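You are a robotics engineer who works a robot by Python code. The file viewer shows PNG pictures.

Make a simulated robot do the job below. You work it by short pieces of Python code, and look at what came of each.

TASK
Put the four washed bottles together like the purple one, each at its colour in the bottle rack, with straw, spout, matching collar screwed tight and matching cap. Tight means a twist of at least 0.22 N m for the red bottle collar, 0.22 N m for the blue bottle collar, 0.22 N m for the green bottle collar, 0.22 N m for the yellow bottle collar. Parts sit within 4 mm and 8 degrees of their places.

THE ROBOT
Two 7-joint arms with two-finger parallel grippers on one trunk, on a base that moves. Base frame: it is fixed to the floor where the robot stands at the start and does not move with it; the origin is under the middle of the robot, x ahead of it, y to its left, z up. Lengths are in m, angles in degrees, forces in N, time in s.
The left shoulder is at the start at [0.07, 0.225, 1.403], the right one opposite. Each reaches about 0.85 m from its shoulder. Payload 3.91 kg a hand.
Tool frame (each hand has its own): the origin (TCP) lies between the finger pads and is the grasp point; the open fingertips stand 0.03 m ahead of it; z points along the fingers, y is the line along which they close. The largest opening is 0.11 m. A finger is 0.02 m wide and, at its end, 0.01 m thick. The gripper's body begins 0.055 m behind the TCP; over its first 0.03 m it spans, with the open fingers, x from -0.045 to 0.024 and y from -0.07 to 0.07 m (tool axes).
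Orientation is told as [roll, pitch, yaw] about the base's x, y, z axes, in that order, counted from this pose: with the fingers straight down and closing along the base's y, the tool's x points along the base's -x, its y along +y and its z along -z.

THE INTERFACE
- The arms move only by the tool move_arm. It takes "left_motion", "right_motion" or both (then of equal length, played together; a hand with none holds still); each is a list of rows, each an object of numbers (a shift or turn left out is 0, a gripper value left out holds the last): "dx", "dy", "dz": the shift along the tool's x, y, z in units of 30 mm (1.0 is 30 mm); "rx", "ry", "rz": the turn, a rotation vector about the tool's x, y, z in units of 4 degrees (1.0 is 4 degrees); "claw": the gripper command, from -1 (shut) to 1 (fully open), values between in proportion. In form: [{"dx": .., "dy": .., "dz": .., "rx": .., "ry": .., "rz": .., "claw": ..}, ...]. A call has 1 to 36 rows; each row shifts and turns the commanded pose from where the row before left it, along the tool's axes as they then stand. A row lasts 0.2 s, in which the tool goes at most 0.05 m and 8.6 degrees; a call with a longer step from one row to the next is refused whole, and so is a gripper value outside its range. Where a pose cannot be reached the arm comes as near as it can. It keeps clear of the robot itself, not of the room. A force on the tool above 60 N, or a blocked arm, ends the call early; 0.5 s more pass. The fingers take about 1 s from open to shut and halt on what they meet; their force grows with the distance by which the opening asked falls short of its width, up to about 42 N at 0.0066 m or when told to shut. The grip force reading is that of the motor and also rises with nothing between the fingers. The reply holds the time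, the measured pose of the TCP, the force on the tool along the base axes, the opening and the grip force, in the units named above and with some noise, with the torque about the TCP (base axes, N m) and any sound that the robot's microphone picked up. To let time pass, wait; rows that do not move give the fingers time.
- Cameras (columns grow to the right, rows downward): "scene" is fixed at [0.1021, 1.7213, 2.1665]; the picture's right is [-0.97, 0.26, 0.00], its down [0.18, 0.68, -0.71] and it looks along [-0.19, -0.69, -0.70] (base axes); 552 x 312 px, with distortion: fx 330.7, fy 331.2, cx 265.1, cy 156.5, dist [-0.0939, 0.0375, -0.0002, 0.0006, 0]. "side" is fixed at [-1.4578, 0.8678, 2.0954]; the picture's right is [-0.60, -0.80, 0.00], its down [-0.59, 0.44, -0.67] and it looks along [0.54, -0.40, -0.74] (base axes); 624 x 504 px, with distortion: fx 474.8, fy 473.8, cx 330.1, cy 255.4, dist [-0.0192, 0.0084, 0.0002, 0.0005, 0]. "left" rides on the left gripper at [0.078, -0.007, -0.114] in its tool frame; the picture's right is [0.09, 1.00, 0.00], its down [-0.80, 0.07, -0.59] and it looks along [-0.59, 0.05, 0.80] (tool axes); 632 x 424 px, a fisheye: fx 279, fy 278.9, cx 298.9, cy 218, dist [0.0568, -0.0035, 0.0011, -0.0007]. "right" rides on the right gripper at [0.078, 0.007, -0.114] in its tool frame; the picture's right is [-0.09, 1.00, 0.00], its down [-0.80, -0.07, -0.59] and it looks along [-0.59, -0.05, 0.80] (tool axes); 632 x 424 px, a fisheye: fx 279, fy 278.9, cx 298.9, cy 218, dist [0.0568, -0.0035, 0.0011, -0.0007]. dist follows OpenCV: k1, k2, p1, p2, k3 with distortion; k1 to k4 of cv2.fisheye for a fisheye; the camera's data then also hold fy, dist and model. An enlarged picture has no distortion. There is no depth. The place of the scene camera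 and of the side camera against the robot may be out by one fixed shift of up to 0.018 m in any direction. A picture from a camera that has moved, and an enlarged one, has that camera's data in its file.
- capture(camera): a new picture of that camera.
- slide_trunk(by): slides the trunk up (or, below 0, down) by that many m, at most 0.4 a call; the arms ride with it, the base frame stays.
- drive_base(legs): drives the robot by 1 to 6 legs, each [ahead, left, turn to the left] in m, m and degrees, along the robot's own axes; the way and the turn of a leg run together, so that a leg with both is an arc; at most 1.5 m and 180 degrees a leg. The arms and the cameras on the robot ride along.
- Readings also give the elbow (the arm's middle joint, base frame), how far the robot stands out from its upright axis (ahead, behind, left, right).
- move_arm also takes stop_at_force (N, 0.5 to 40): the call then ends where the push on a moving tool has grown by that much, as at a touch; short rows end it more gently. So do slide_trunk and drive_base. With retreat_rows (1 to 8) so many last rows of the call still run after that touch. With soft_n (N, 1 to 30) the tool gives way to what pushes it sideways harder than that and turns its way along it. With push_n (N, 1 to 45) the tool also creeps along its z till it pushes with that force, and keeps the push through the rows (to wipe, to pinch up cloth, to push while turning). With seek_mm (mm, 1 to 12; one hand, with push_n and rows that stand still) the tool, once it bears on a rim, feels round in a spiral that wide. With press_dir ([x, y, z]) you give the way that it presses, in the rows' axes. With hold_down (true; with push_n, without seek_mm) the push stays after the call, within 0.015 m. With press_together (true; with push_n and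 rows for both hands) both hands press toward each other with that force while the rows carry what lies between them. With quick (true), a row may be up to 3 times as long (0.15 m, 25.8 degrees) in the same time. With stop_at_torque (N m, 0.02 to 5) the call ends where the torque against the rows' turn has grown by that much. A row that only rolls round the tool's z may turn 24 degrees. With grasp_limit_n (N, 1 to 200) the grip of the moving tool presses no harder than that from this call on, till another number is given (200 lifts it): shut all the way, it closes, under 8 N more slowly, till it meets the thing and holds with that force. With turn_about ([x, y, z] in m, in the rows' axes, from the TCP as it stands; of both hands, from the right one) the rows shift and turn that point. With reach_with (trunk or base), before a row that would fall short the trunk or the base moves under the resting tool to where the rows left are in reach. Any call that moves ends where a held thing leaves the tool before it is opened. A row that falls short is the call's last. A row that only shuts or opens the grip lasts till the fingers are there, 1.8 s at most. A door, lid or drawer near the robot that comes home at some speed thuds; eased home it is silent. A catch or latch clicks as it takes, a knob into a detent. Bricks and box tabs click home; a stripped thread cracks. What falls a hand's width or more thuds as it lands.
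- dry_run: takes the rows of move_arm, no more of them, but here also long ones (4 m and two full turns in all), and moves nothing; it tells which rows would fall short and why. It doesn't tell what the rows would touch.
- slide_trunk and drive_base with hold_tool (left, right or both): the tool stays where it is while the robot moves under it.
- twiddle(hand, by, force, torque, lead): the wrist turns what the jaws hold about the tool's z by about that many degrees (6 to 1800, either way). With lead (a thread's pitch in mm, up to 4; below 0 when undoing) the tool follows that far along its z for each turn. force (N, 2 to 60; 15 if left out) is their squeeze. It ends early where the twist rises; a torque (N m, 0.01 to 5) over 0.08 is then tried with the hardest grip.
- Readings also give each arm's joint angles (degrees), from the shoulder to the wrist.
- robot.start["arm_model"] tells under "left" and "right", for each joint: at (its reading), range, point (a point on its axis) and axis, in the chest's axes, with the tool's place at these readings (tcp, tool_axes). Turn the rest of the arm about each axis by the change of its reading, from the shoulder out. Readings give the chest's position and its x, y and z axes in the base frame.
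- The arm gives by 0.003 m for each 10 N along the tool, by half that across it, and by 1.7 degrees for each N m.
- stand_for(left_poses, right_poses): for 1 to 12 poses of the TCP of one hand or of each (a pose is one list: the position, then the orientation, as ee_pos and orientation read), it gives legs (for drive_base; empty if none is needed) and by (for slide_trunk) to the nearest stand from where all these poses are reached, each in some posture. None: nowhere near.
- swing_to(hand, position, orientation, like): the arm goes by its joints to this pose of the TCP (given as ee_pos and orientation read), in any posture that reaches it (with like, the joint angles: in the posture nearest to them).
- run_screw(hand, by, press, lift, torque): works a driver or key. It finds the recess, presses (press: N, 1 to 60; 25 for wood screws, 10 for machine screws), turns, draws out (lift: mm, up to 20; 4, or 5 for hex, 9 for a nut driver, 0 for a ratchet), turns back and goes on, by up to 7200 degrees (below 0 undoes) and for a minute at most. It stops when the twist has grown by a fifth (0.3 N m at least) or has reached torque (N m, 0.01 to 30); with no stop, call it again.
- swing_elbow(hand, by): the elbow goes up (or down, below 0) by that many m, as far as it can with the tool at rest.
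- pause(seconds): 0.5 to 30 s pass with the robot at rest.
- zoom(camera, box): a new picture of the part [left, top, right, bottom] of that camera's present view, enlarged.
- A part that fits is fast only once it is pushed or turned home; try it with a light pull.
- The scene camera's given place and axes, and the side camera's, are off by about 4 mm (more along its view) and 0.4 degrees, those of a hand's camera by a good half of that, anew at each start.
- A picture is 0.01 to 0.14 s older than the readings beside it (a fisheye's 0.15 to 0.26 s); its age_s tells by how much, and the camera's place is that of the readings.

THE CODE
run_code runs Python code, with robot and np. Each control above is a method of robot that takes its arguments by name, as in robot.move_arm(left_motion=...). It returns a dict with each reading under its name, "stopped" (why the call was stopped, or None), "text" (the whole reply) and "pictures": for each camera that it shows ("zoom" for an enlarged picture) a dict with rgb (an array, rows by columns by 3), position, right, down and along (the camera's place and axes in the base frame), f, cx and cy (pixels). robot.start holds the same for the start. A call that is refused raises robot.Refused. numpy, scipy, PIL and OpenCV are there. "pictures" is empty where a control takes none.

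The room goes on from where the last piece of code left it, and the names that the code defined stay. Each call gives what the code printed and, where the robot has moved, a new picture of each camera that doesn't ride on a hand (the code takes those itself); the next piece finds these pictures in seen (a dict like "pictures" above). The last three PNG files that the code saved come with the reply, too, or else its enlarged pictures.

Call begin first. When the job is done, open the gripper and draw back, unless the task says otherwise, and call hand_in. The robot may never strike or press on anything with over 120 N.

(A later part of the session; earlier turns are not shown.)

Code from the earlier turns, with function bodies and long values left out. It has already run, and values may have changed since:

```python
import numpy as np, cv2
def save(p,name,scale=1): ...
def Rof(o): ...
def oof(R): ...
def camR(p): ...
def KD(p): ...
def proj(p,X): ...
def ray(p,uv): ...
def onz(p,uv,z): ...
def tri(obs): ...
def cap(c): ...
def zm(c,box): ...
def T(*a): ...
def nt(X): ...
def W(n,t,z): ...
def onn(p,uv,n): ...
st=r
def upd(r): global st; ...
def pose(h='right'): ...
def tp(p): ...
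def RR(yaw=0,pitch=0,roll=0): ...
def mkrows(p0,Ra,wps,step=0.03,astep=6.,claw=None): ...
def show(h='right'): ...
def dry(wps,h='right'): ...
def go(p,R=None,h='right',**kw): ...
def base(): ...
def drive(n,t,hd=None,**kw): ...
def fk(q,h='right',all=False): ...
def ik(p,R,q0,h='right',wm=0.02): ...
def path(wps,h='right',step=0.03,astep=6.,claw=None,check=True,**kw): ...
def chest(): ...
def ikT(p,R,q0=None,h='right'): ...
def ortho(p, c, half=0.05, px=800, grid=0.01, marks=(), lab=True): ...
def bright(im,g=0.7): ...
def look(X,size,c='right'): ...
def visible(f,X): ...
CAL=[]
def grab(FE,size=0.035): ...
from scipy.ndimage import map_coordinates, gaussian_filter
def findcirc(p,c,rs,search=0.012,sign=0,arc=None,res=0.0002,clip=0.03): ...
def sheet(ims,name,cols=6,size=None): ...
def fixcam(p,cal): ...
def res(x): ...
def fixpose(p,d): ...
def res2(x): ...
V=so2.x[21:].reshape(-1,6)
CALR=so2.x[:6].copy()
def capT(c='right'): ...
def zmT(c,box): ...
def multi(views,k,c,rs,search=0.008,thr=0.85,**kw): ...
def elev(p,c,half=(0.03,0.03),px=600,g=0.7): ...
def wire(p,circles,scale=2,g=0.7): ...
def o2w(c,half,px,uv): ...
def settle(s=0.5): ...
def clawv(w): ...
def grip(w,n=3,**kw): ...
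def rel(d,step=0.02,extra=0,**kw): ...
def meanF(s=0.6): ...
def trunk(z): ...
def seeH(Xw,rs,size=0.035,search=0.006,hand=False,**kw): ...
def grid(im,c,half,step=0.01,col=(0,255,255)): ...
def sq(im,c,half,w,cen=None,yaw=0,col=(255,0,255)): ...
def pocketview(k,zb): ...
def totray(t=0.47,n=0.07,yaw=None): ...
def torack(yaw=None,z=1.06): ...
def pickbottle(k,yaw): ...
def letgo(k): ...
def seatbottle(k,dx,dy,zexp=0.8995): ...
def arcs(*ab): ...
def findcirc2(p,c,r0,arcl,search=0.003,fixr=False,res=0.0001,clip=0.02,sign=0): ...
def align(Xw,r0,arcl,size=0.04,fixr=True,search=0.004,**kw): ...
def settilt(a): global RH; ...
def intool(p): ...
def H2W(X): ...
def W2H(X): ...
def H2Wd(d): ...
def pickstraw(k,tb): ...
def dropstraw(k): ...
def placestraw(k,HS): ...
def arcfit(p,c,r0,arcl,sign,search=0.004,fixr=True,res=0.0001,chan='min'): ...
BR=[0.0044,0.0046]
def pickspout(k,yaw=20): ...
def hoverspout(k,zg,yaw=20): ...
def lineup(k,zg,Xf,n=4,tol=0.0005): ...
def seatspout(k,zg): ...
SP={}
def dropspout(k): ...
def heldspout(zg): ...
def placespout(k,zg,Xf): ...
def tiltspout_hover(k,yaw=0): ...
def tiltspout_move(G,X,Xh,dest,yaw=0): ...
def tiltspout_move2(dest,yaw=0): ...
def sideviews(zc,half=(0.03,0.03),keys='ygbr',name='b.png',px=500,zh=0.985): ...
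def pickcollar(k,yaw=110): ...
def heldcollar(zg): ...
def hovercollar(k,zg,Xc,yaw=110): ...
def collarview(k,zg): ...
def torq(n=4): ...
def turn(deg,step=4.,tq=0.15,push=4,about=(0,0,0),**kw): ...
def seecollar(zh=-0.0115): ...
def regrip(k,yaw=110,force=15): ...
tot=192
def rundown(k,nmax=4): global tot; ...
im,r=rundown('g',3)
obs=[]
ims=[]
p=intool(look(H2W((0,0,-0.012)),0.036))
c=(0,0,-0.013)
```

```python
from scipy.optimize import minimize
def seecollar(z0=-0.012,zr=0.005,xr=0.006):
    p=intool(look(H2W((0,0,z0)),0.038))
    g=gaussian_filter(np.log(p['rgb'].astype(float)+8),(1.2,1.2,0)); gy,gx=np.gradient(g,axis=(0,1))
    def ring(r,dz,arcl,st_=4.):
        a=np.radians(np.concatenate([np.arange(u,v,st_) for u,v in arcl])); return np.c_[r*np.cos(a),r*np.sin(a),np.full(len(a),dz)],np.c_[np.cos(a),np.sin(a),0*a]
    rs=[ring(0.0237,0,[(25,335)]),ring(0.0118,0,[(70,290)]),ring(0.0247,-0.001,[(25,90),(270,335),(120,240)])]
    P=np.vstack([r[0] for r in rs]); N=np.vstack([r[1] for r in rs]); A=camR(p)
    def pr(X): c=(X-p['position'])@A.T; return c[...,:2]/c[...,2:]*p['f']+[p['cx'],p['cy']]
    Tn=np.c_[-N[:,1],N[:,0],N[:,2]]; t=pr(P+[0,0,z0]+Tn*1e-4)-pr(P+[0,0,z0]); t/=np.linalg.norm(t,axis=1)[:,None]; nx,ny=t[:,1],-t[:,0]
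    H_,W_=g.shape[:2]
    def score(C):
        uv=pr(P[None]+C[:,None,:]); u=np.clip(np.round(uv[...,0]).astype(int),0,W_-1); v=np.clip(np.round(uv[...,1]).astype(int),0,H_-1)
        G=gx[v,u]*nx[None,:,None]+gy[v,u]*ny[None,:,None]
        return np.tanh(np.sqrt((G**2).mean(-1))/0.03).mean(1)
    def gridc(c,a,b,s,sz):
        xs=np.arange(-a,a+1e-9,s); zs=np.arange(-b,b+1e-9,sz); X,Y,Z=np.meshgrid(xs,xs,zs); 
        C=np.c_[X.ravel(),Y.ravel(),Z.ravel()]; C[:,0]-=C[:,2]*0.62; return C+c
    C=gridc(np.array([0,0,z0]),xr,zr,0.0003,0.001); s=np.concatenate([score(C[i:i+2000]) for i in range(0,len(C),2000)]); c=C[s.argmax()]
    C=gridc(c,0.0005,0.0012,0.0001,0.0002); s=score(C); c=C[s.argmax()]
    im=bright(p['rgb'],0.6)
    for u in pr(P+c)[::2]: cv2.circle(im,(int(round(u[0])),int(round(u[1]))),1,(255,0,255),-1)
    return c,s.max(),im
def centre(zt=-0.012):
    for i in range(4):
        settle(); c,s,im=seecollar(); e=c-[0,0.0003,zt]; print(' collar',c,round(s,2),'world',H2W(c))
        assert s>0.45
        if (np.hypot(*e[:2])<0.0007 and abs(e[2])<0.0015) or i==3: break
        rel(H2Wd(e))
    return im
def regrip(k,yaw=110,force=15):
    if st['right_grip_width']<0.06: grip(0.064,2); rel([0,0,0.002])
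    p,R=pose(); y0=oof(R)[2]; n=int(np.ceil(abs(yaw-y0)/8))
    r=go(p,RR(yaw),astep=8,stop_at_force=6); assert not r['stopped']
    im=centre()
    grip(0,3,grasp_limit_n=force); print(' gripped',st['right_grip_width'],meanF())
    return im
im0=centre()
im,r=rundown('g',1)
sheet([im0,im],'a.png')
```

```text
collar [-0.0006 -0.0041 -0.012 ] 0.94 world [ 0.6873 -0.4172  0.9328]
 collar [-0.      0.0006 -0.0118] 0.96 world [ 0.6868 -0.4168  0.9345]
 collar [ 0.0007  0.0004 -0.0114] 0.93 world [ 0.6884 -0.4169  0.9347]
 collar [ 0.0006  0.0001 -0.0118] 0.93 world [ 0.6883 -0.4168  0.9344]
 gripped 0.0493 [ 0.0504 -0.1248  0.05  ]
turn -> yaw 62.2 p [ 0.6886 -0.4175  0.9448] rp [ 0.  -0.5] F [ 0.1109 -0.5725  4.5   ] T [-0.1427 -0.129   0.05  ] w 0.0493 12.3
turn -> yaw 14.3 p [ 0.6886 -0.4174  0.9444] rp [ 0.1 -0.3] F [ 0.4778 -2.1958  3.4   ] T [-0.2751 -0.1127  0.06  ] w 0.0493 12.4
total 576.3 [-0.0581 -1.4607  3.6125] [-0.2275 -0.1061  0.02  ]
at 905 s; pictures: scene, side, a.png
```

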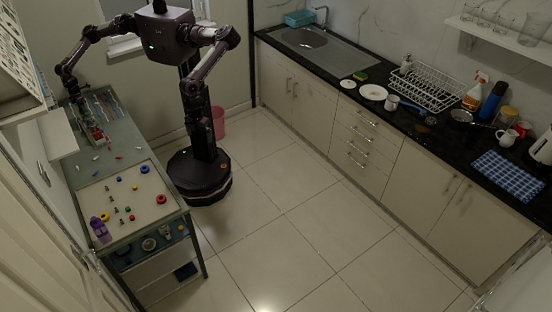

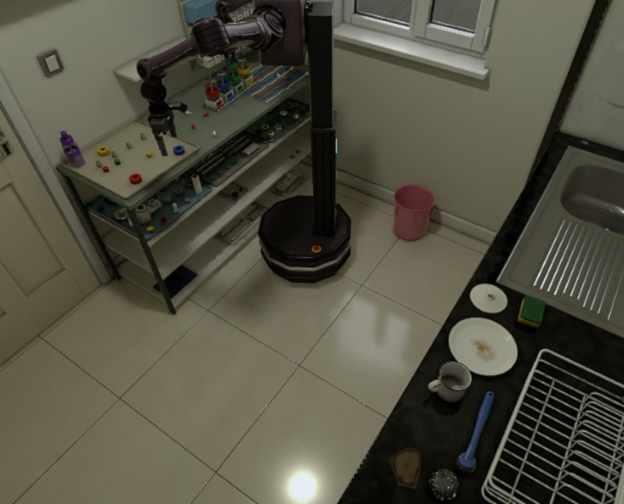

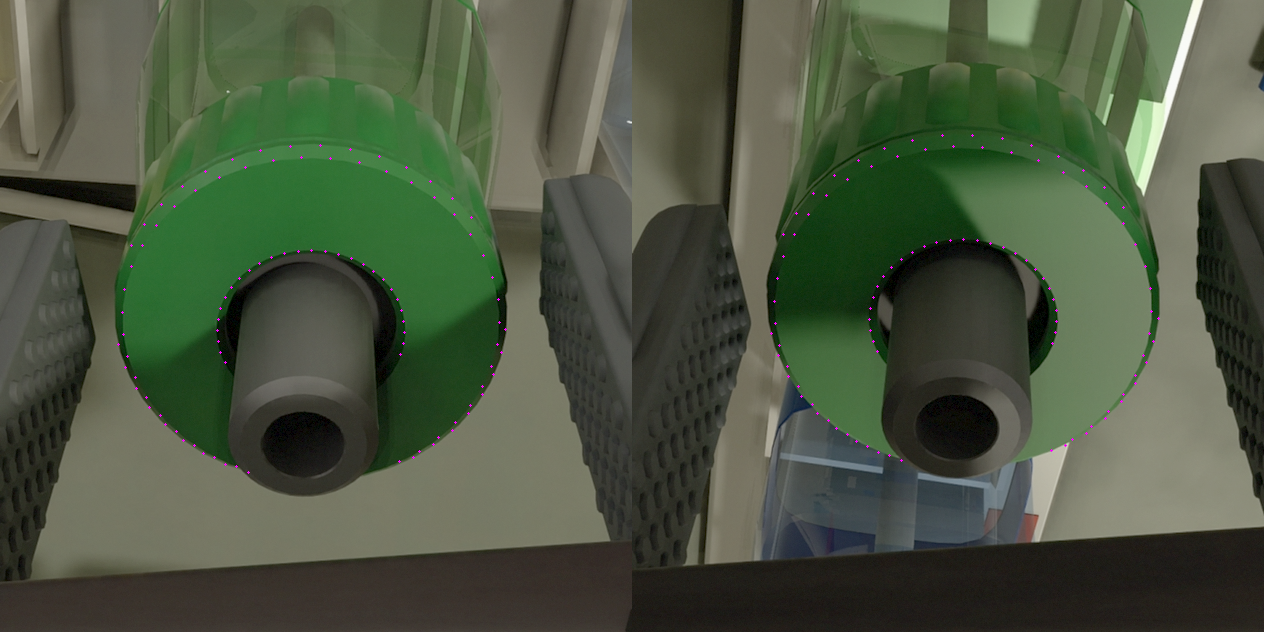

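```python
im,r=rundown('g',2)
p=intool(look(H2W((0,0,-0.012)),0.04)); sheet([im,bright(p['rgb'])],'a.png')
```

```text
collar [-0.0007  0.0003 -0.0114] 0.94 world [ 0.6872 -0.4173  0.9349]
 gripped 0.0494 [ 0.7014 -0.1489  2.37  ]
turn -> yaw 62.0 p [ 0.6873 -0.4161  0.946 ] rp [-0.4 -0.2] F [2.1274 0.2899 4.9   ] T [0.0009 0.0316 0.02  ] w 0.0494 12.2
turn -> yaw 14.2 p [ 0.6871 -0.417   0.944 ] rp [-0.3 -0.7] F [ 1.0164 -1.0084  3.2   ] T [-0.1154 -0.0538  0.05  ] w 0.0494 12.1
total 672.0 [ 1.0825 -0.6148  3.0225] [-0.1324 -0.0423  0.03  ]
 collar [-0.0007  0.0001 -0.0126] 0.94 world [ 0.6875 -0.4171  0.9334]
 collar [-0.0003  0.0002 -0.0118] 0.93 world [ 0.6872 -0.4168  0.9325]
 gripped 0.0484 [1.0184 0.1082 1.79  ]
STOPPED: stopped in row 16 (right hand): the torque grew by the amount asked; the commanded pose is now the measured one
turn -> yaw 63.7 p [ 0.6875 -0.416   0.9442] rp [ 0.3 -0.1] F [0.8544 0.0083 0.2   ] T [ 0.0171 -0.0701 -0.01  ] w 0.0484 12.2
total 718.2 [-0.0331  0.0919  0.05  ] [ 0.0164 -0.006   0.01  ]
at 939 s; pictures: scene, side, a.png
```

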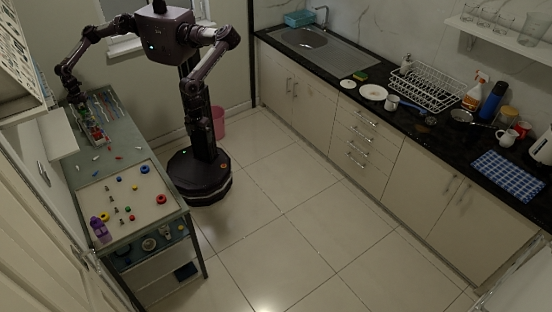

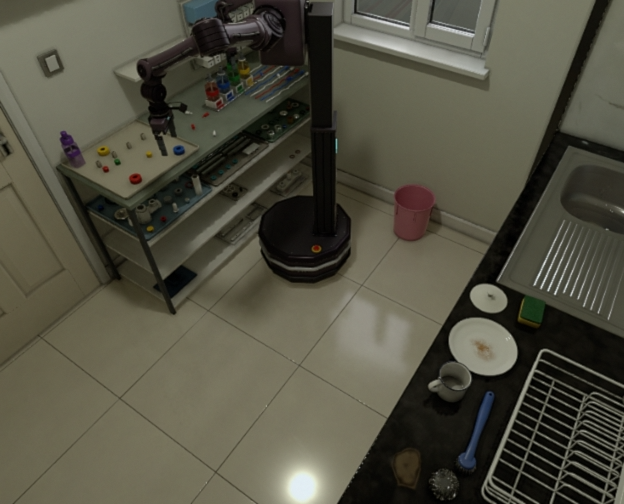

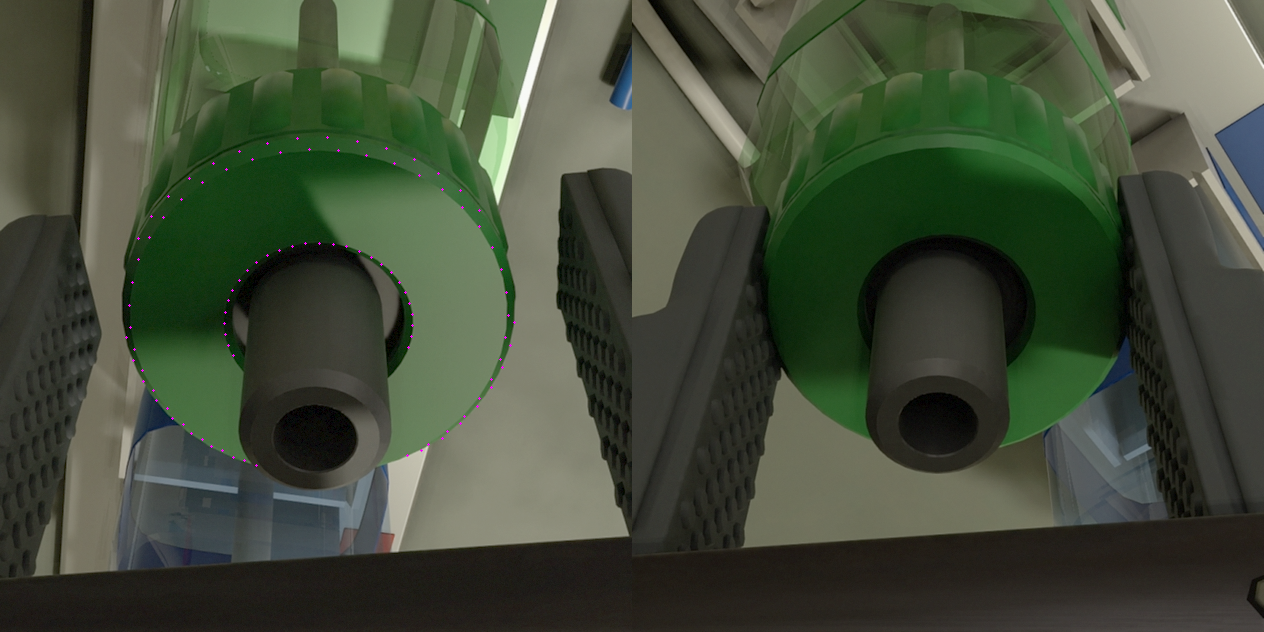

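```python
def tighten(target=0.31,step=1.0,nmax=30,force=30):
    grip(0,2,grasp_limit_n=force); print('grip',st['right_grip_width'],st['right_gripper_force'])
    log=[]
    for i in range(nmax):
        r=upd(robot.move_arm(right_motion=[{'rz':step/4},{'dx':0.0}])); F,Tq=torq(3); p,R=pose()
        log.append((oof(R)[2],Tq[2])); print('yaw %.1f'%oof(R)[2],'Tz %.3f'%Tq[2],'Txy',Tq[:2].round(2),'F',F.round(1),'z',p[2].round(4))
        if Tq[2]>target or oof(R)[2]<2: break
    return log
log=tighten(nmax=12)
p=intool(look(H2W((0,0,-0.03)),0.06)); sheet([bright(p['rgb'])],'a.png')
```

```text
grip 0.0484 23.7
yaw 62.9 Tz 0.047 Txy [ 0.04 -0.08] F [ 0.4 -0.  -0.1] z 0.945
yaw 61.9 Tz 0.053 Txy [-0.07 -0.15] F [ 1.2 -0.8 -0.1] z 0.9441
yaw 61.0 Tz 0.077 Txy [ 0.01 -0.05] F [ 0.5 -0.4 -0.1] z 0.9441
yaw 59.7 Tz 0.070 Txy [ 0.05 -0.07] F [ 0.8  0.3 -0. ] z 0.9441
yaw 59.0 Tz 0.060 Txy [ 0.01 -0.05] F [ 0.5 -0.3  0.2] z 0.9441
yaw 57.8 Tz 0.090 Txy [-0.   -0.01] F [ 0.8 -0.6  1.9] z 0.9441
yaw 56.9 Tz 0.070 Txy [ 0.02 -0.04] F [ 0.8 -0.4 -0. ] z 0.9441
yaw 55.8 Tz 0.090 Txy [-0.01 -0.03] F [ 1.2 -0.1  1.8] z 0.9441
yaw 54.9 Tz 0.073 Txy [ 0.01 -0.03] F [ 0.8 -0.3  0.1] z 0.9441
yaw 53.9 Tz 0.077 Txy [-0.   -0.03] F [ 0.7  0.1 -0.1] z 0.9441
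yaw 53.0 Tz 0.093 Txy [-0.01 -0.04] F [ 0.9  0.1 -0. ] z 0.9441
yaw 51.7 Tz 0.097 Txy [ 0.02 -0.04] F [ 0.8 -0.1  0.1] z 0.9441
at 965 s; pictures: scene, side, a.png
```

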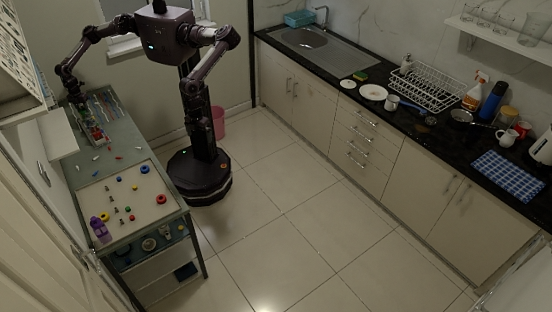

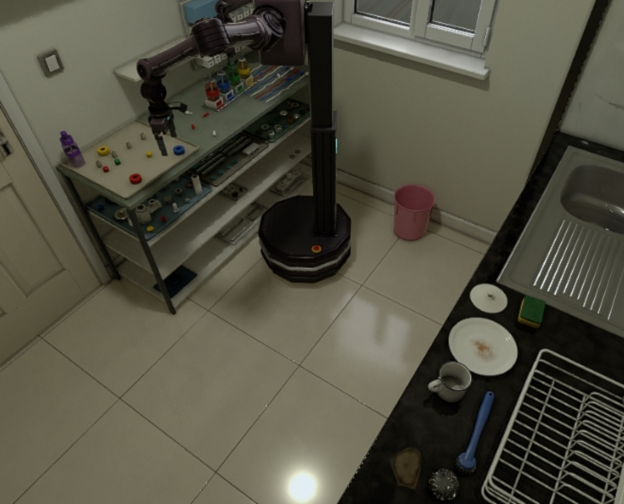

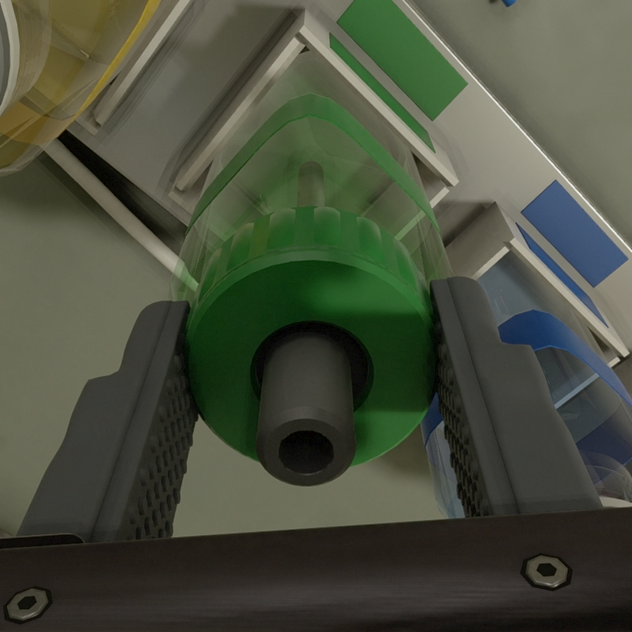

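```python
log=tighten(target=0.30,step=3.0,nmax=16)
p=intool(look(H2W((0,0,-0.03)),0.06)); sheet([bright(p['rgb'])],'a.png')
```

```text
grip 0.0484 24.1
yaw 48.7 Tz 0.117 Txy [-0.01 -0.05] F [ 0.5  0.  -0. ] z 0.9441
yaw 45.9 Tz 0.110 Txy [ 0.   -0.02] F [ 1.  -0.8  2.1] z 0.944
yaw 42.9 Tz 0.130 Txy [ 0.03 -0.06] F [ 0.9 -0.2  0.1] z 0.9441
yaw 39.9 Tz 0.153 Txy [ 0.01 -0.05] F [ 0.9 -0.3 -0.2] z 0.944
yaw 37.0 Tz 0.143 Txy [-0.02 -0.03] F [ 0.7 -0.3 -0.1] z 0.944
yaw 33.9 Tz 0.193 Txy [-0.02 -0.03] F [ 0.7 -0.3 -0.1] z 0.944
yaw 31.1 Tz 0.180 Txy [ 0.01 -0.04] F [ 0.8 -0.5  0. ] z 0.944
yaw 28.1 Tz 0.247 Txy [ 0.02 -0.03] F [ 0.5 -0.5  0.1] z 0.944
yaw 25.0 Tz 0.273 Txy [-0.01 -0.03] F [ 0.6 -0.4  0. ] z 0.944
yaw 22.1 Tz 0.317 Txy [-0.   -0.01] F [ 0.6 -0.5 -0.1] z 0.9439
at 986 s; pictures: scene, side, a.png
```

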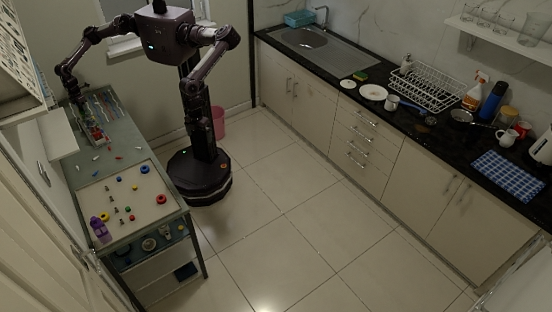

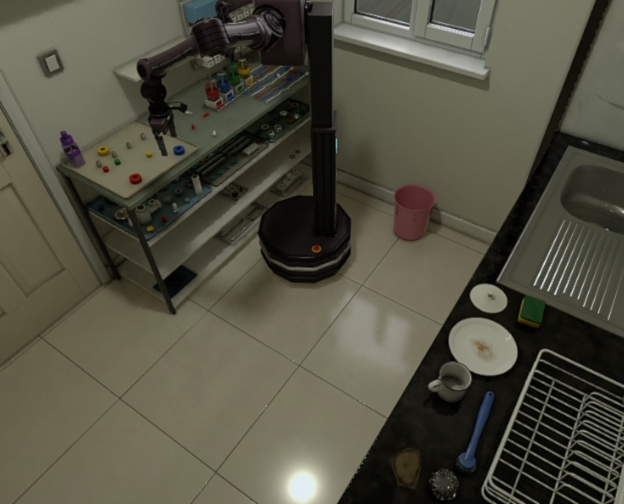

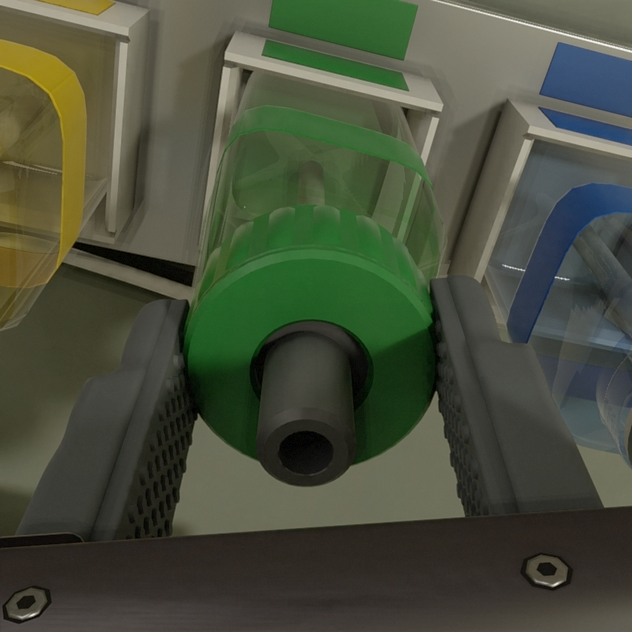

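```python
print(torq(8))
TQ={'g':torq(8)[1][2]}
grip(0.064,3); settle(); c,s,im0=seecollar(); Xb,rb,sc,d,_=seeH((SP['g'][0],SP['g'][1],0.9565),BR,sign=1); print('collar',H2W(c),s,'bore',H2W(Xb),rb); SP['g']=H2W(Xb)
rel([0,0,0.07],step=0.01)
totray(0.32,0.0,yaw=60)
zg=pickcollar('bcol'); c,s,im1=seecollar(0.8071-zg); print('held',c,s)
d=hovercollar('b',zg,c); Xb,ims=collarview('b',zg); sheet([im0,im1,d]+ims,'a.png',3,500)
```

```text
(array([ 0.5345, -0.3515,  0.0775]), array([ 0.0146, -0.0293,  0.1887]))
collar [ 0.6869 -0.416   0.9315] 0.9362880989380236 bore [ 0.687  -0.4169  0.9565] 0.004500504611299007
base [-0.0032  0.3188 30.    ]
[ 0.      0.     -0.0541] 0.010942869784771374 0.9999983554542892 [0.5234 0.1639 0.8052]
[ 0.0003  0.0007 -0.0128] 0.010948446368655378 0.9996693417918595 [0.5231 0.1643 0.8052]
right p [0.5254 0.164  0.8172] rpy [  0.1  -0.2 109.9] F [0.5469 0.333  1.    ] w 0.0493 gf 12.1 q [28.8, 59.4, -66.5, 75.9, -51.2, -17.8, 13.9]
[ 0.2973 -0.0018  0.23  ]
held [-0.0006  0.0004 -0.0097] 0.9203528298419271
base [ 0.0896 -0.1978 30.6   ]
bore [-0.0008 -0.0004 -0.1333] 0.004579287583500336 0.999999999993146 [ 0.6788 -0.3279  0.9565]
right p [ 0.6783 -0.3269  0.9692] rpy [ -0.2   0.1 110.1] F [0.3507 1.2558 0.1   ] w 0.0492 gf 12.5 q [71.6, 67.5, -97.1, 88.7, -65.4, -6.7, 30.5]
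[ 0.1811  0.0298 -0.44  ]
bore [-0.0011 -0.0007 -0.0128] 0.004586584924491907 0.9999999995577606
at 1028 s; pictures: scene, side, a.png
```

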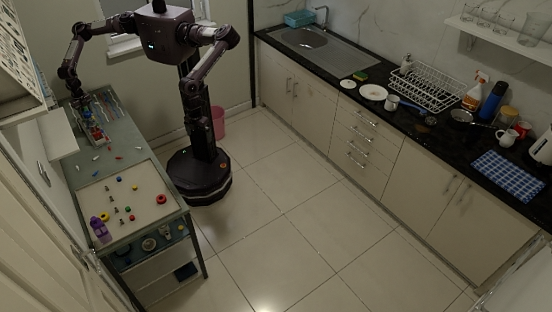

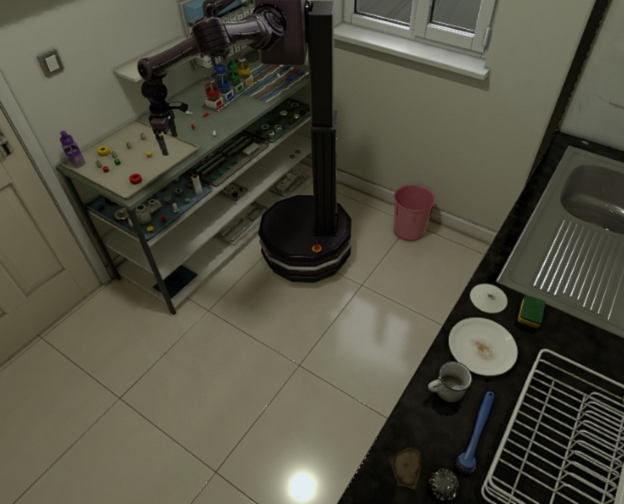

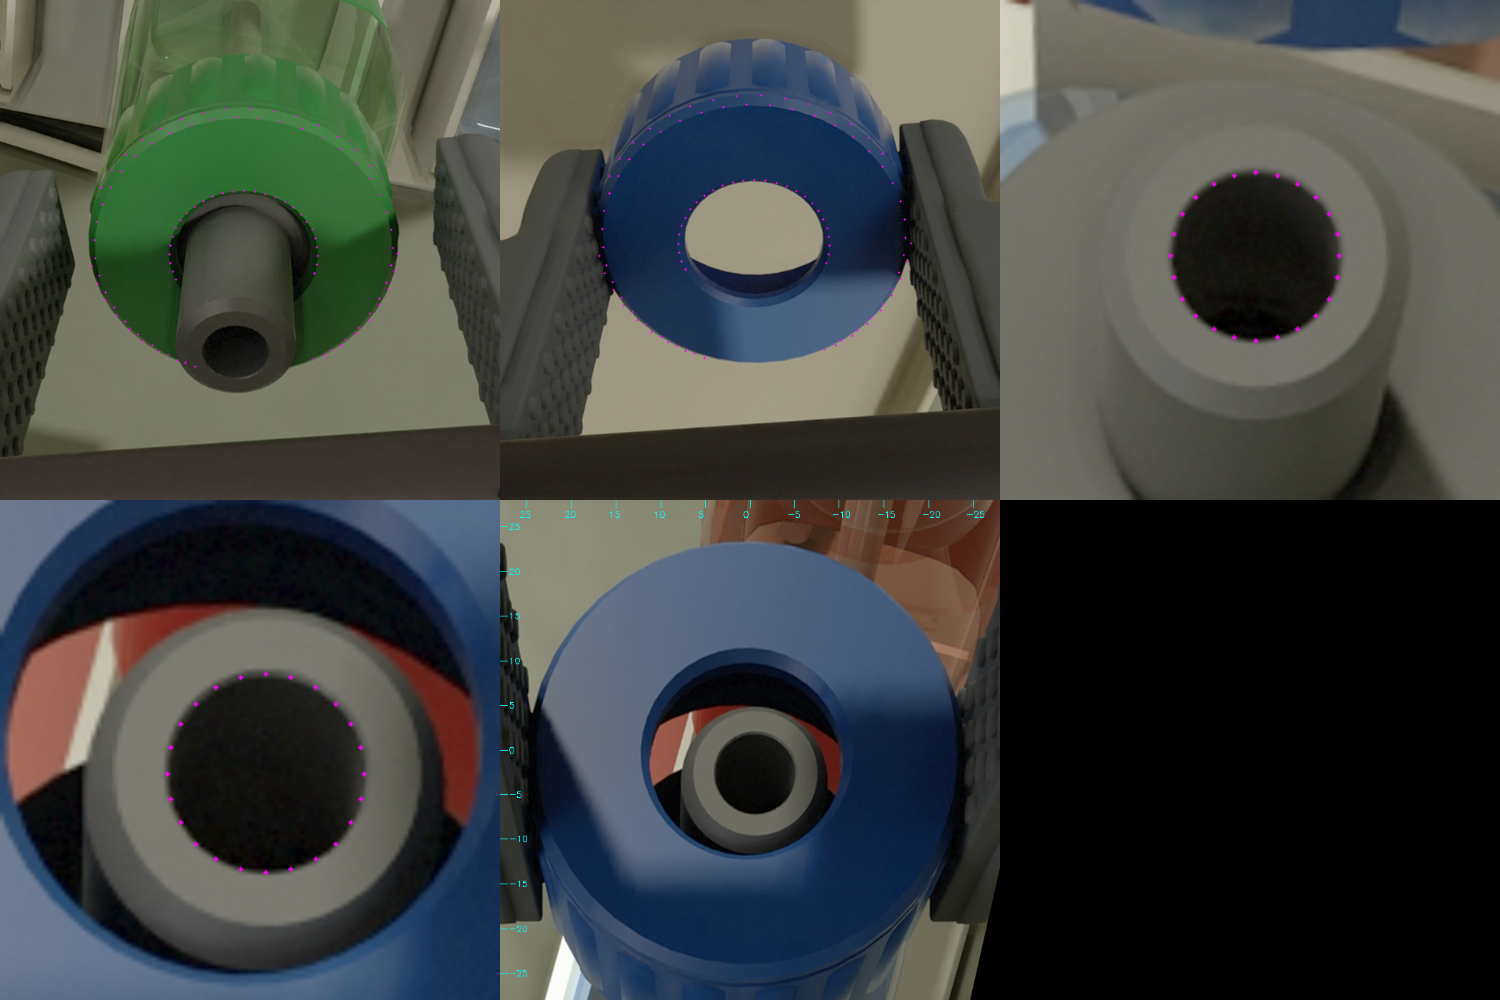

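```python
def landcollar(k,zg,Xb,c):
    e=(Xb-c)[:2]; assert np.hypot(*e)<0.003
    rel(H2Wd([e[0],e[1],0])); settle()
    r=rel([0,0,-0.028],step=0.001,stop_at_force=4); show(); zb=H2W(c)[2]-0.024; print(torq(2),'collar bottom',zb)
    assert r['stopped'] and zb<0.917
def firststroke(c):
    global tot
    y0=oof(pose()[1])[2]; AB=(-c[0],c[1],0)
    r=turn(48,about=AB)
    if not r['stopped']: r=turn(48,about=AB)
    tot=y0-oof(pose()[1])[2]; print(torq(2)); return r
def rundown(k,nmax=4):
    global tot
    for s in range(nmax):
        im=regrip(k); y0=oof(pose()[1])[2]
        r=turn(96,step=4.,tq=0.13,push=3)
        tot+=y0-oof(pose()[1])[2]; F,Tq=torq(2); print('total',tot,F,Tq)
        if r['stopped'] or Tq[2]>0.1: break
    return im,r
landcollar('b',zg,Xb,c); r=firststroke(c); assert not r['stopped']
im,r=rundown('b',4)
p=intool(look(H2W((0,0,-0.012)),0.04)); sheet([im,bright(p['rgb'])],'a.png')
```

```text
STOPPED: stopped in row 23 (right hand): the force on the tool changed by as much as was asked; the commanded pose now lies on the row's line, as far along as the tool got
right p [ 0.6799 -0.326   0.9486] rpy [ -0.1   0.1 110.1] F [-0.6067 -0.2049 -0.9   ] w 0.0492 gf 12.5 q [69.4, 65.8, -97.6, 85.8, -62.7, -6.6, 29.4]
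(array([ 0.2022,  0.5117, -0.665 ]), array([ 0.0564, -0.079 ,  0.03  ])) collar bottom 0.9149004623903577
turn -> yaw 62.2 p [ 0.679  -0.3279  0.9482] rp [-0.3  0.3] F [0.4446 1.2216 3.1   ] T [-0.0042  0.076   0.03  ] w 0.0492 13.0
turn -> yaw 13.9 p [ 0.6801 -0.3275  0.9474] rp [ 0.1 -0.1] F [1.6662 0.777  3.5   ] T [ 0.0598 -0.0111 -0.01  ] w 0.0493 12.5
(array([0.441, 0.627, 3.36 ]), array([0.0936, 0.0085, 0.01  ]))
 collar [ 0.     -0.0011 -0.0104] 0.96 world [ 0.68   -0.3288  0.9378]
 collar [-0.0001  0.0009 -0.0114] 0.95 world [ 0.6814 -0.3283  0.9375]
 gripped 0.0489 [-0.1683  0.0932  1.93  ]
turn -> yaw 13.9 p [ 0.68   -0.3283  0.9491] rp [-0.1  0.1] F [-0.9483  0.0259  3.6   ] T [ 0.0316 -0.0009  0.04  ] w 0.0489 12.3
total 191.9 [-0.7352  0.0707  2.305 ] [0.0103 0.0282 0.03  ]
 collar [ 0.0001 -0.0005 -0.013 ] 0.96 world [ 0.6811 -0.3274  0.9377]
 collar [-0.0001  0.0006 -0.0124] 0.96 world [ 0.6798 -0.3275  0.9374]
 gripped 0.0491 [-0.1528  0.311  -0.14  ]
turn -> yaw 14.0 p [ 0.6812 -0.3284  0.9484] rp [0. 0.] F [-0.2308 -0.3417  2.8   ] T [-0.1153  0.0633  0.08  ] w 0.0491 11.9
total 287.8 [-0.757  -0.2087  2.02  ] [-0.1375  0.0607  0.035 ]
 collar [ 0.0001  0.0012 -0.0124] 0.96 world [ 0.6806 -0.3268  0.936 ]
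 collar [ 0.0001 -0.0002 -0.0134] 0.96 world [ 0.6809 -0.3282  0.935 ]
 gripped 0.0493 [ 0.5414 -1.0271  2.24  ]
turn -> yaw 14.1 p [ 0.6805 -0.328   0.9479] rp [ 0.1 -0.2] F [ 1.9474 -1.6666  3.9   ] T [-0.1666 -0.0777  0.07  ] w 0.0493 12.4
total 383.8 [ 0.8253 -1.5189  4.895 ] [-0.1316 -0.0106  0.04  ]
 collar [-0.0006 -0.0003 -0.0132] 0.96 world [ 0.6801 -0.3265  0.9355]
 collar [-0.      0.0014 -0.0116] 0.95 world [ 0.6811 -0.328   0.9359]
 collar [ 0.0006 -0.0004 -0.0126] 0.95 world [ 0.6792 -0.3268  0.9352]
 collar [-0.0005  0.0003 -0.0122] 0.95 world [ 0.6812 -0.3281  0.936 ]
 gripped 0.0483 [-0.3332  0.0787  1.99  ]
turn -> yaw 13.7 p [ 0.6814 -0.3277  0.9477] rp [-0.1 -0.1] F [ 0.8454 -1.4783  3.8   ] T [-0.0103 -0.0282  0.07  ] w 0.0483 12.7
total 480.1 [ 0.9537 -0.7568  4.455 ] [-0.0252  0.0039  0.01  ]
at 1105 s; pictures: scene, side, a.png
```

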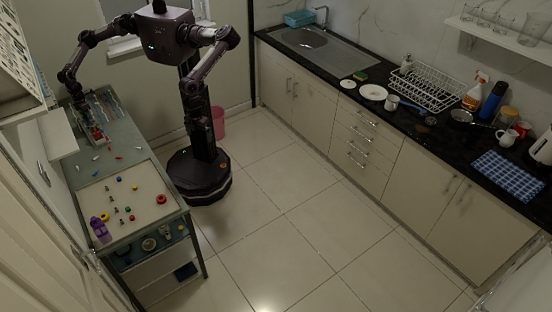

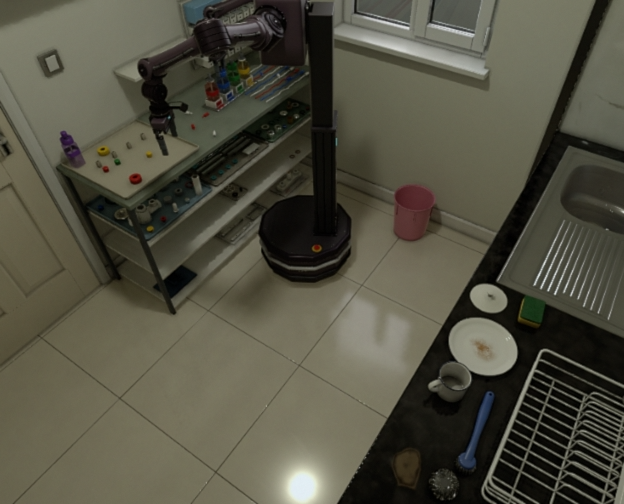

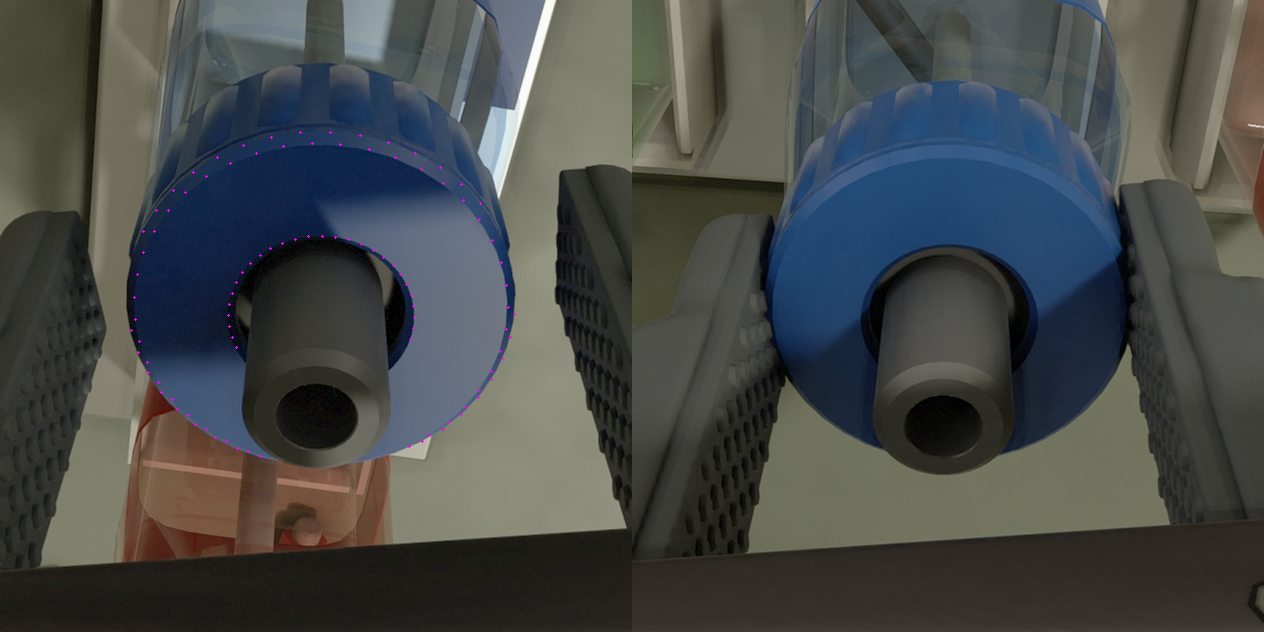

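```python
def tighten(target=0.31,step=3.0,nmax=30,force=30):
    grip(0,2,grasp_limit_n=force); print('grip',st['right_grip_width'],st['right_gripper_force'])
    log=[]; Tz=0
    for i in range(nmax):
        s_=step if Tz<0.24 else 2.0
        r=upd(robot.move_arm(right_motion=[{'rz':s_/4},{'dx':0.0}])); t0=r['right_torque'][2]; F,Tq=torq(2); p,R=pose(); Tz=(t0+2*Tq[2])/3
        log.append((oof(R)[2],Tz)); print('yaw %.1f'%oof(R)[2],'t0 %.2f Tz %.3f'%(t0,Tz),'Txy',Tq[:2].round(2),'F',F.round(1),'z',p[2].round(4))
        if Tz>target or oof(R)[2]<10: break
    return log
def finish(k,target=0.32):
    for j in range(3):
        if oof(pose()[1])[2]<40: regrip(k,yaw=100)
        log=tighten(target)
        if log[-1][1]>target: return log[-1][1]
im,r=rundown('b',4); print(tot)
if r['stopped'] or tot>650: TQ['b']=finish('b')
p=intool(look(H2W((0,0,-0.03)),0.06)); sheet([im,bright(p['rgb'])],'a.png')
```

```text
collar [ 0.0001  0.0001 -0.013 ] 0.96 world [ 0.6816 -0.3274  0.934 ]
 gripped 0.0487 [-0.563   0.1198  2.18  ]
turn -> yaw 14.2 p [ 0.6812 -0.3279  0.9466] rp [-0.  -0.2] F [ 1.5287 -1.9398  2.    ] T [-0.1572 -0.0811  0.04  ] w 0.0487 12.3
total 576.0 [ 1.5106 -0.9808  2.26  ] [-0.0876 -0.0799  0.025 ]
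 collar [ 0.0001  0.0003 -0.0146] 0.96 world [ 0.6808 -0.3283  0.934 ]
 collar [-0.0002  0.0001 -0.012 ] 0.96 world [ 0.6802 -0.3277  0.9332]
 gripped 0.0493 [-0.381   0.2983  1.89  ]
turn -> yaw 14.6 p [ 0.6806 -0.3272  0.9456] rp [-0.1 -0.1] F [ 0.2733 -0.4187  2.4   ] T [0.0009 0.0316 0.04  ] w 0.0493 12.4
total 672.1 [ 0.568  -0.6324  2.41  ] [-0.0073 -0.0346  0.04  ]
 collar [-0.0003  0.0001 -0.0134] 0.95 world [ 0.6807 -0.3277  0.9336]
 gripped 0.0491 [-0.1597  0.0581  0.18  ]
STOPPED: stopped in row 13 (right hand): the torque grew by the amount asked; the commanded pose is now the measured one
turn -> yaw 63.5 p [ 0.6811 -0.3271  0.945 ] rp [0.  0.3] F [ 1.2475  0.5037 -0.2   ] T [0.0419 0.0273 0.01  ] w 0.0491 12.2
total 718.5000000000001 [0.0496 0.0192 0.04  ] [ 0.0094 -0.0034 -0.015 ]
718.5000000000001
grip 0.049 24.7
yaw 60.3 t0 0.15 Tz 0.117 Txy [-0.03 -0.1 ] F [ 0.5 -0.7  1.1] z 0.9451
yaw 57.7 t0 0.18 Tz 0.117 Txy [0.09 0.  ] F [-0.4  0.1 -0.1] z 0.9452
yaw 54.7 t0 0.12 Tz 0.093 Txy [0.03 0.  ] F [-0.6  0.2  0.1] z 0.9452
yaw 51.6 t0 0.11 Tz 0.100 Txy [-0.04 -0.02] F [ 0.8 -0.3  0.2] z 0.9451
yaw 48.4 t0 0.25 Tz 0.153 Txy [-0.04 -0.07] F [ 0.7 -0.7  0. ] z 0.9451
yaw 45.7 t0 0.29 Tz 0.193 Txy [-0.03 -0.04] F [ 0.6 -0.8 -0.2] z 0.9472
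yaw 42.8 t0 0.28 Tz 0.170 Txy [-0.01 -0.09] F [ 0.8 -0.8  0.1] z 0.9472
yaw 39.6 t0 0.30 Tz 0.217 Txy [ 0.01 -0.04] F [ 1.2 -0.9  0.2] z 0.9472
yaw 36.8 t0 0.28 Tz 0.220 Txy [-0.05 -0.1 ] F [ 0.9 -0.8 -0.1] z 0.9472
yaw 33.6 t0 0.45 Tz 0.280 Txy [-0.02 -0.06] F [ 0.9 -0.9  0.5] z 0.9472
yaw 31.9 t0 0.40 Tz 0.283 Txy [ 0.01 -0.06] F [ 1.2 -0.8 -0. ] z 0.9472
yaw 29.7 t0 0.46 Tz 0.310 Txy [ 0.05 -0.05] F [ 0.9 -1.   0.2] z 0.9472
yaw 27.7 t0 0.48 Tz 0.327 Txy [-0.   -0.04] F [ 0.8 -0.7 -0.1] z 0.9472
at 1169 s; pictures: scene, side, a.png
```

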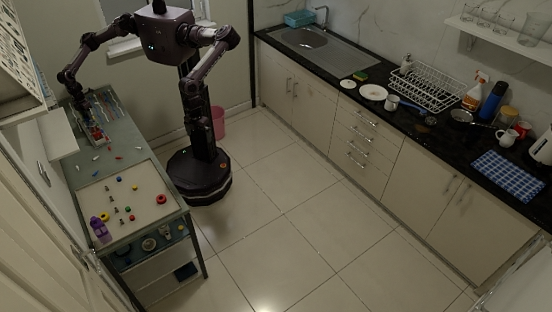

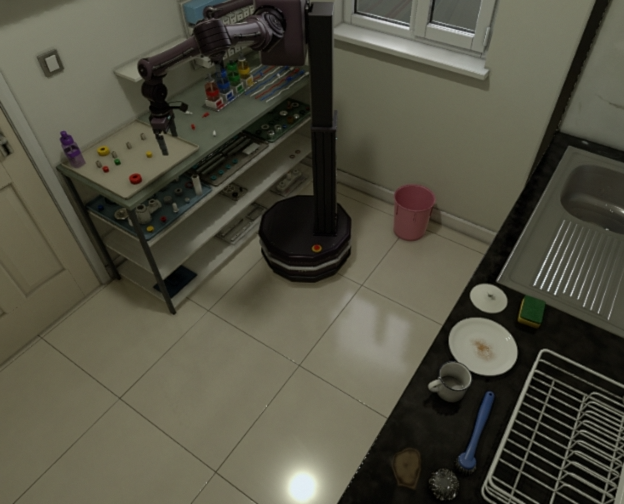

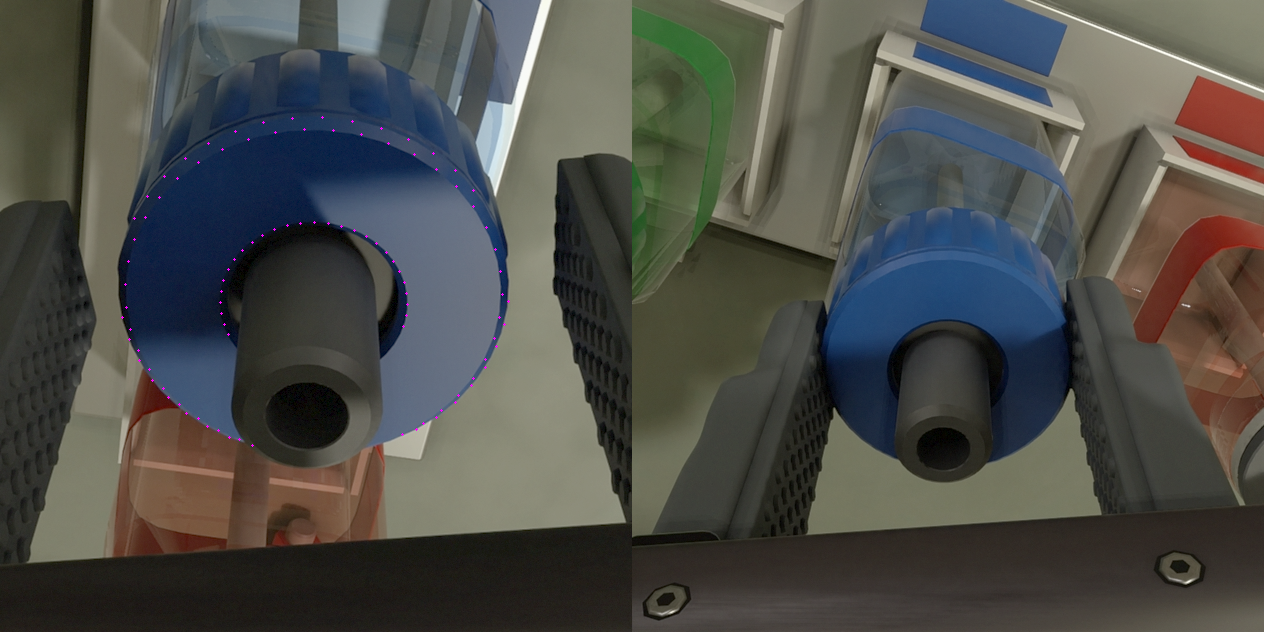

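```python
KN=set(st.keys())|{'left_mean force','right_mean force'}
print(KN)
def upd(r):
    global st
    if 'right_ee_pos' in r: st=r
    if r.get('stopped'): print('STOPPED:',r['stopped'][:75])
    for k in r:
        if k not in KN: print('NEWKEY',k,r[k])
    for l in r['text'].split('\n'):
        if l.split(':')[0] not in KN and not l.startswith('stopped'): print('LINE',l)
    return r
def leavecollar(k):
    grip(0.064,3); settle(); c,s,im0=seecollar(); Xb,rb,sc,d,_=seeH((SP[k][0],SP[k][1],0.9565),BR,sign=1); print('collar',H2W(c),s,'bore',H2W(Xb),rb); SP[k]=H2W(Xb)
    rel([0,0,0.07],step=0.01); return im0
im0=leavecollar('b')
totray(0.56,0.0,yaw=60)
zg=pickcollar('rcol'); c,s,im1=seecollar(0.8071-zg); print('held',c,s)
d=hovercollar('r',zg,c); Xb,ims=collarview('r',zg); sheet([im0,im1,d]+ims,'a.png',3,500)
```

```text
{'right_torque', 'left_mean force', 'right_mean force', 'chest axes', 'chest position', 'right_ee_pos', 'right_orientation', 'left_gripper_force', 'trunk travel left (down, up)', 'right_joint angles', 'robot x, y, heading', 'left_wrist_force', 'time_s', 'text', 'left_joint angles', 'stopped', 'right_wrist_force', 'right_elbow', 'stands out', 'left_orientation', 'left_ee_pos', 'left_grip_width', 'left_torque', 'pictures', 'right_gripper_force', 'left_elbow', 'right_grip_width'}
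NEWKEY right joints allow a turn about the tool's z of [70.0, -280.0]
LINE right joints allow a turn about the tool's z of: [70.0, -280.0]
collar [ 0.6802 -0.3275  0.9309] 0.9445963440278774 bore [ 0.6795 -0.3283  0.9565] 0.0044718903380278376
NEWKEY right joints allow a turn about the tool's z of [60.0, -280.0]
LINE right joints allow a turn about the tool's z of: [60.0, -280.0]
NEWKEY right joints allow a turn about the tool's z of [80.0, -260.0]
LINE right joints allow a turn about the tool's z of: [80.0, -260.0]
base [ 0.0063  0.5596 30.4   ]
NEWKEY right joints allow a turn about the tool's z of [80.0, -260.0]
LINE right joints allow a turn about the tool's z of: [80.0, -260.0]
NEWKEY right joints allow a turn about the tool's z of [160.0, -210.0]
LINE right joints allow a turn about the tool's z of: [160.0, -210.0]
[ 0.0013 -0.0002 -0.0543] 0.01061794815628166 0.9996655711142288 [0.5286 0.4169 0.8052]
NEWKEY right joints allow a turn about the tool's z of [330.0, -220.0]
LINE right joints allow a turn about the tool's z of: [330.0, -220.0]
[ 0.0011  0.0021 -0.0131] 0.010578162133643914 0.9975255033240854 [0.5271 0.4183 0.8052]
NEWKEY right joints allow a turn about the tool's z of [330.0, -220.0]
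LINE right joints allow a turn about the tool's z of: [330.0, -220.0]
[ 0.0001  0.0003 -0.0119] 0.010871928576111396 0.9984806830355701 [0.5275 0.4165 0.8052]
NEWKEY right joints allow a turn about the tool's z of [330.0, -220.0]
LINE right joints allow a turn about the tool's z of: [330.0, -220.0]
right p [0.5277 0.4169 0.8169] rpy [  0.    0.1 110. ] F [ 0.5638 -0.2052  2.    ] w 0.0486 gf 11.9 q [39.1, 60.5, -81.4, 79.0, -48.7, -15.5, 21.1]
[ 0.9883 -0.53    1.28  ]
NEWKEY right joints allow a turn about the tool's z of [160.0, -210.0]
LINE right joints allow a turn about the tool's z of: [160.0, -210.0]
held [ 0.0007  0.0003 -0.0106] 0.9150731152108121
NEWKEY right joints allow a turn about the tool's z of [130.0, -210.0]
LINE right joints allow a turn about the tool's z of: [130.0, -210.0]
base [ 0.0851 -0.2058 30.2   ]
NEWKEY right joints allow a turn about the tool's z of [120.0, -220.0]
LINE right joints allow a turn about the tool's z of: [120.0, -220.0]
bore [-0.0018  0.001  -0.1327] 0.004575529421586973 0.9999999999961013 [ 0.6733 -0.2364  0.9565]
NEWKEY right joints allow a turn about the tool's z of [130.0, -220.0]
LINE right joints allow a turn about the tool's z of: [130.0, -220.0]
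NEWKEY right joints allow a turn about the tool's z of [140.0, -230.0]
LINE right joints allow a turn about the tool's z of: [140.0, -230.0]
right p [ 0.6733 -0.2383  0.9681] rpy [  0.   -0.2 110. ] F [0.6067 0.2049 0.    ] w 0.0486 gf 12.7 q [81.7, 53.4, -108.6, 85.1, -64.2, -2.9, 42.2]
[ 0.2554 -0.0291  0.11  ]
bore [ 0.001   0.0002 -0.0117] 0.0045770436993787115 0.9999999999956477
at 1209 s; pictures: scene, side, a.png
```

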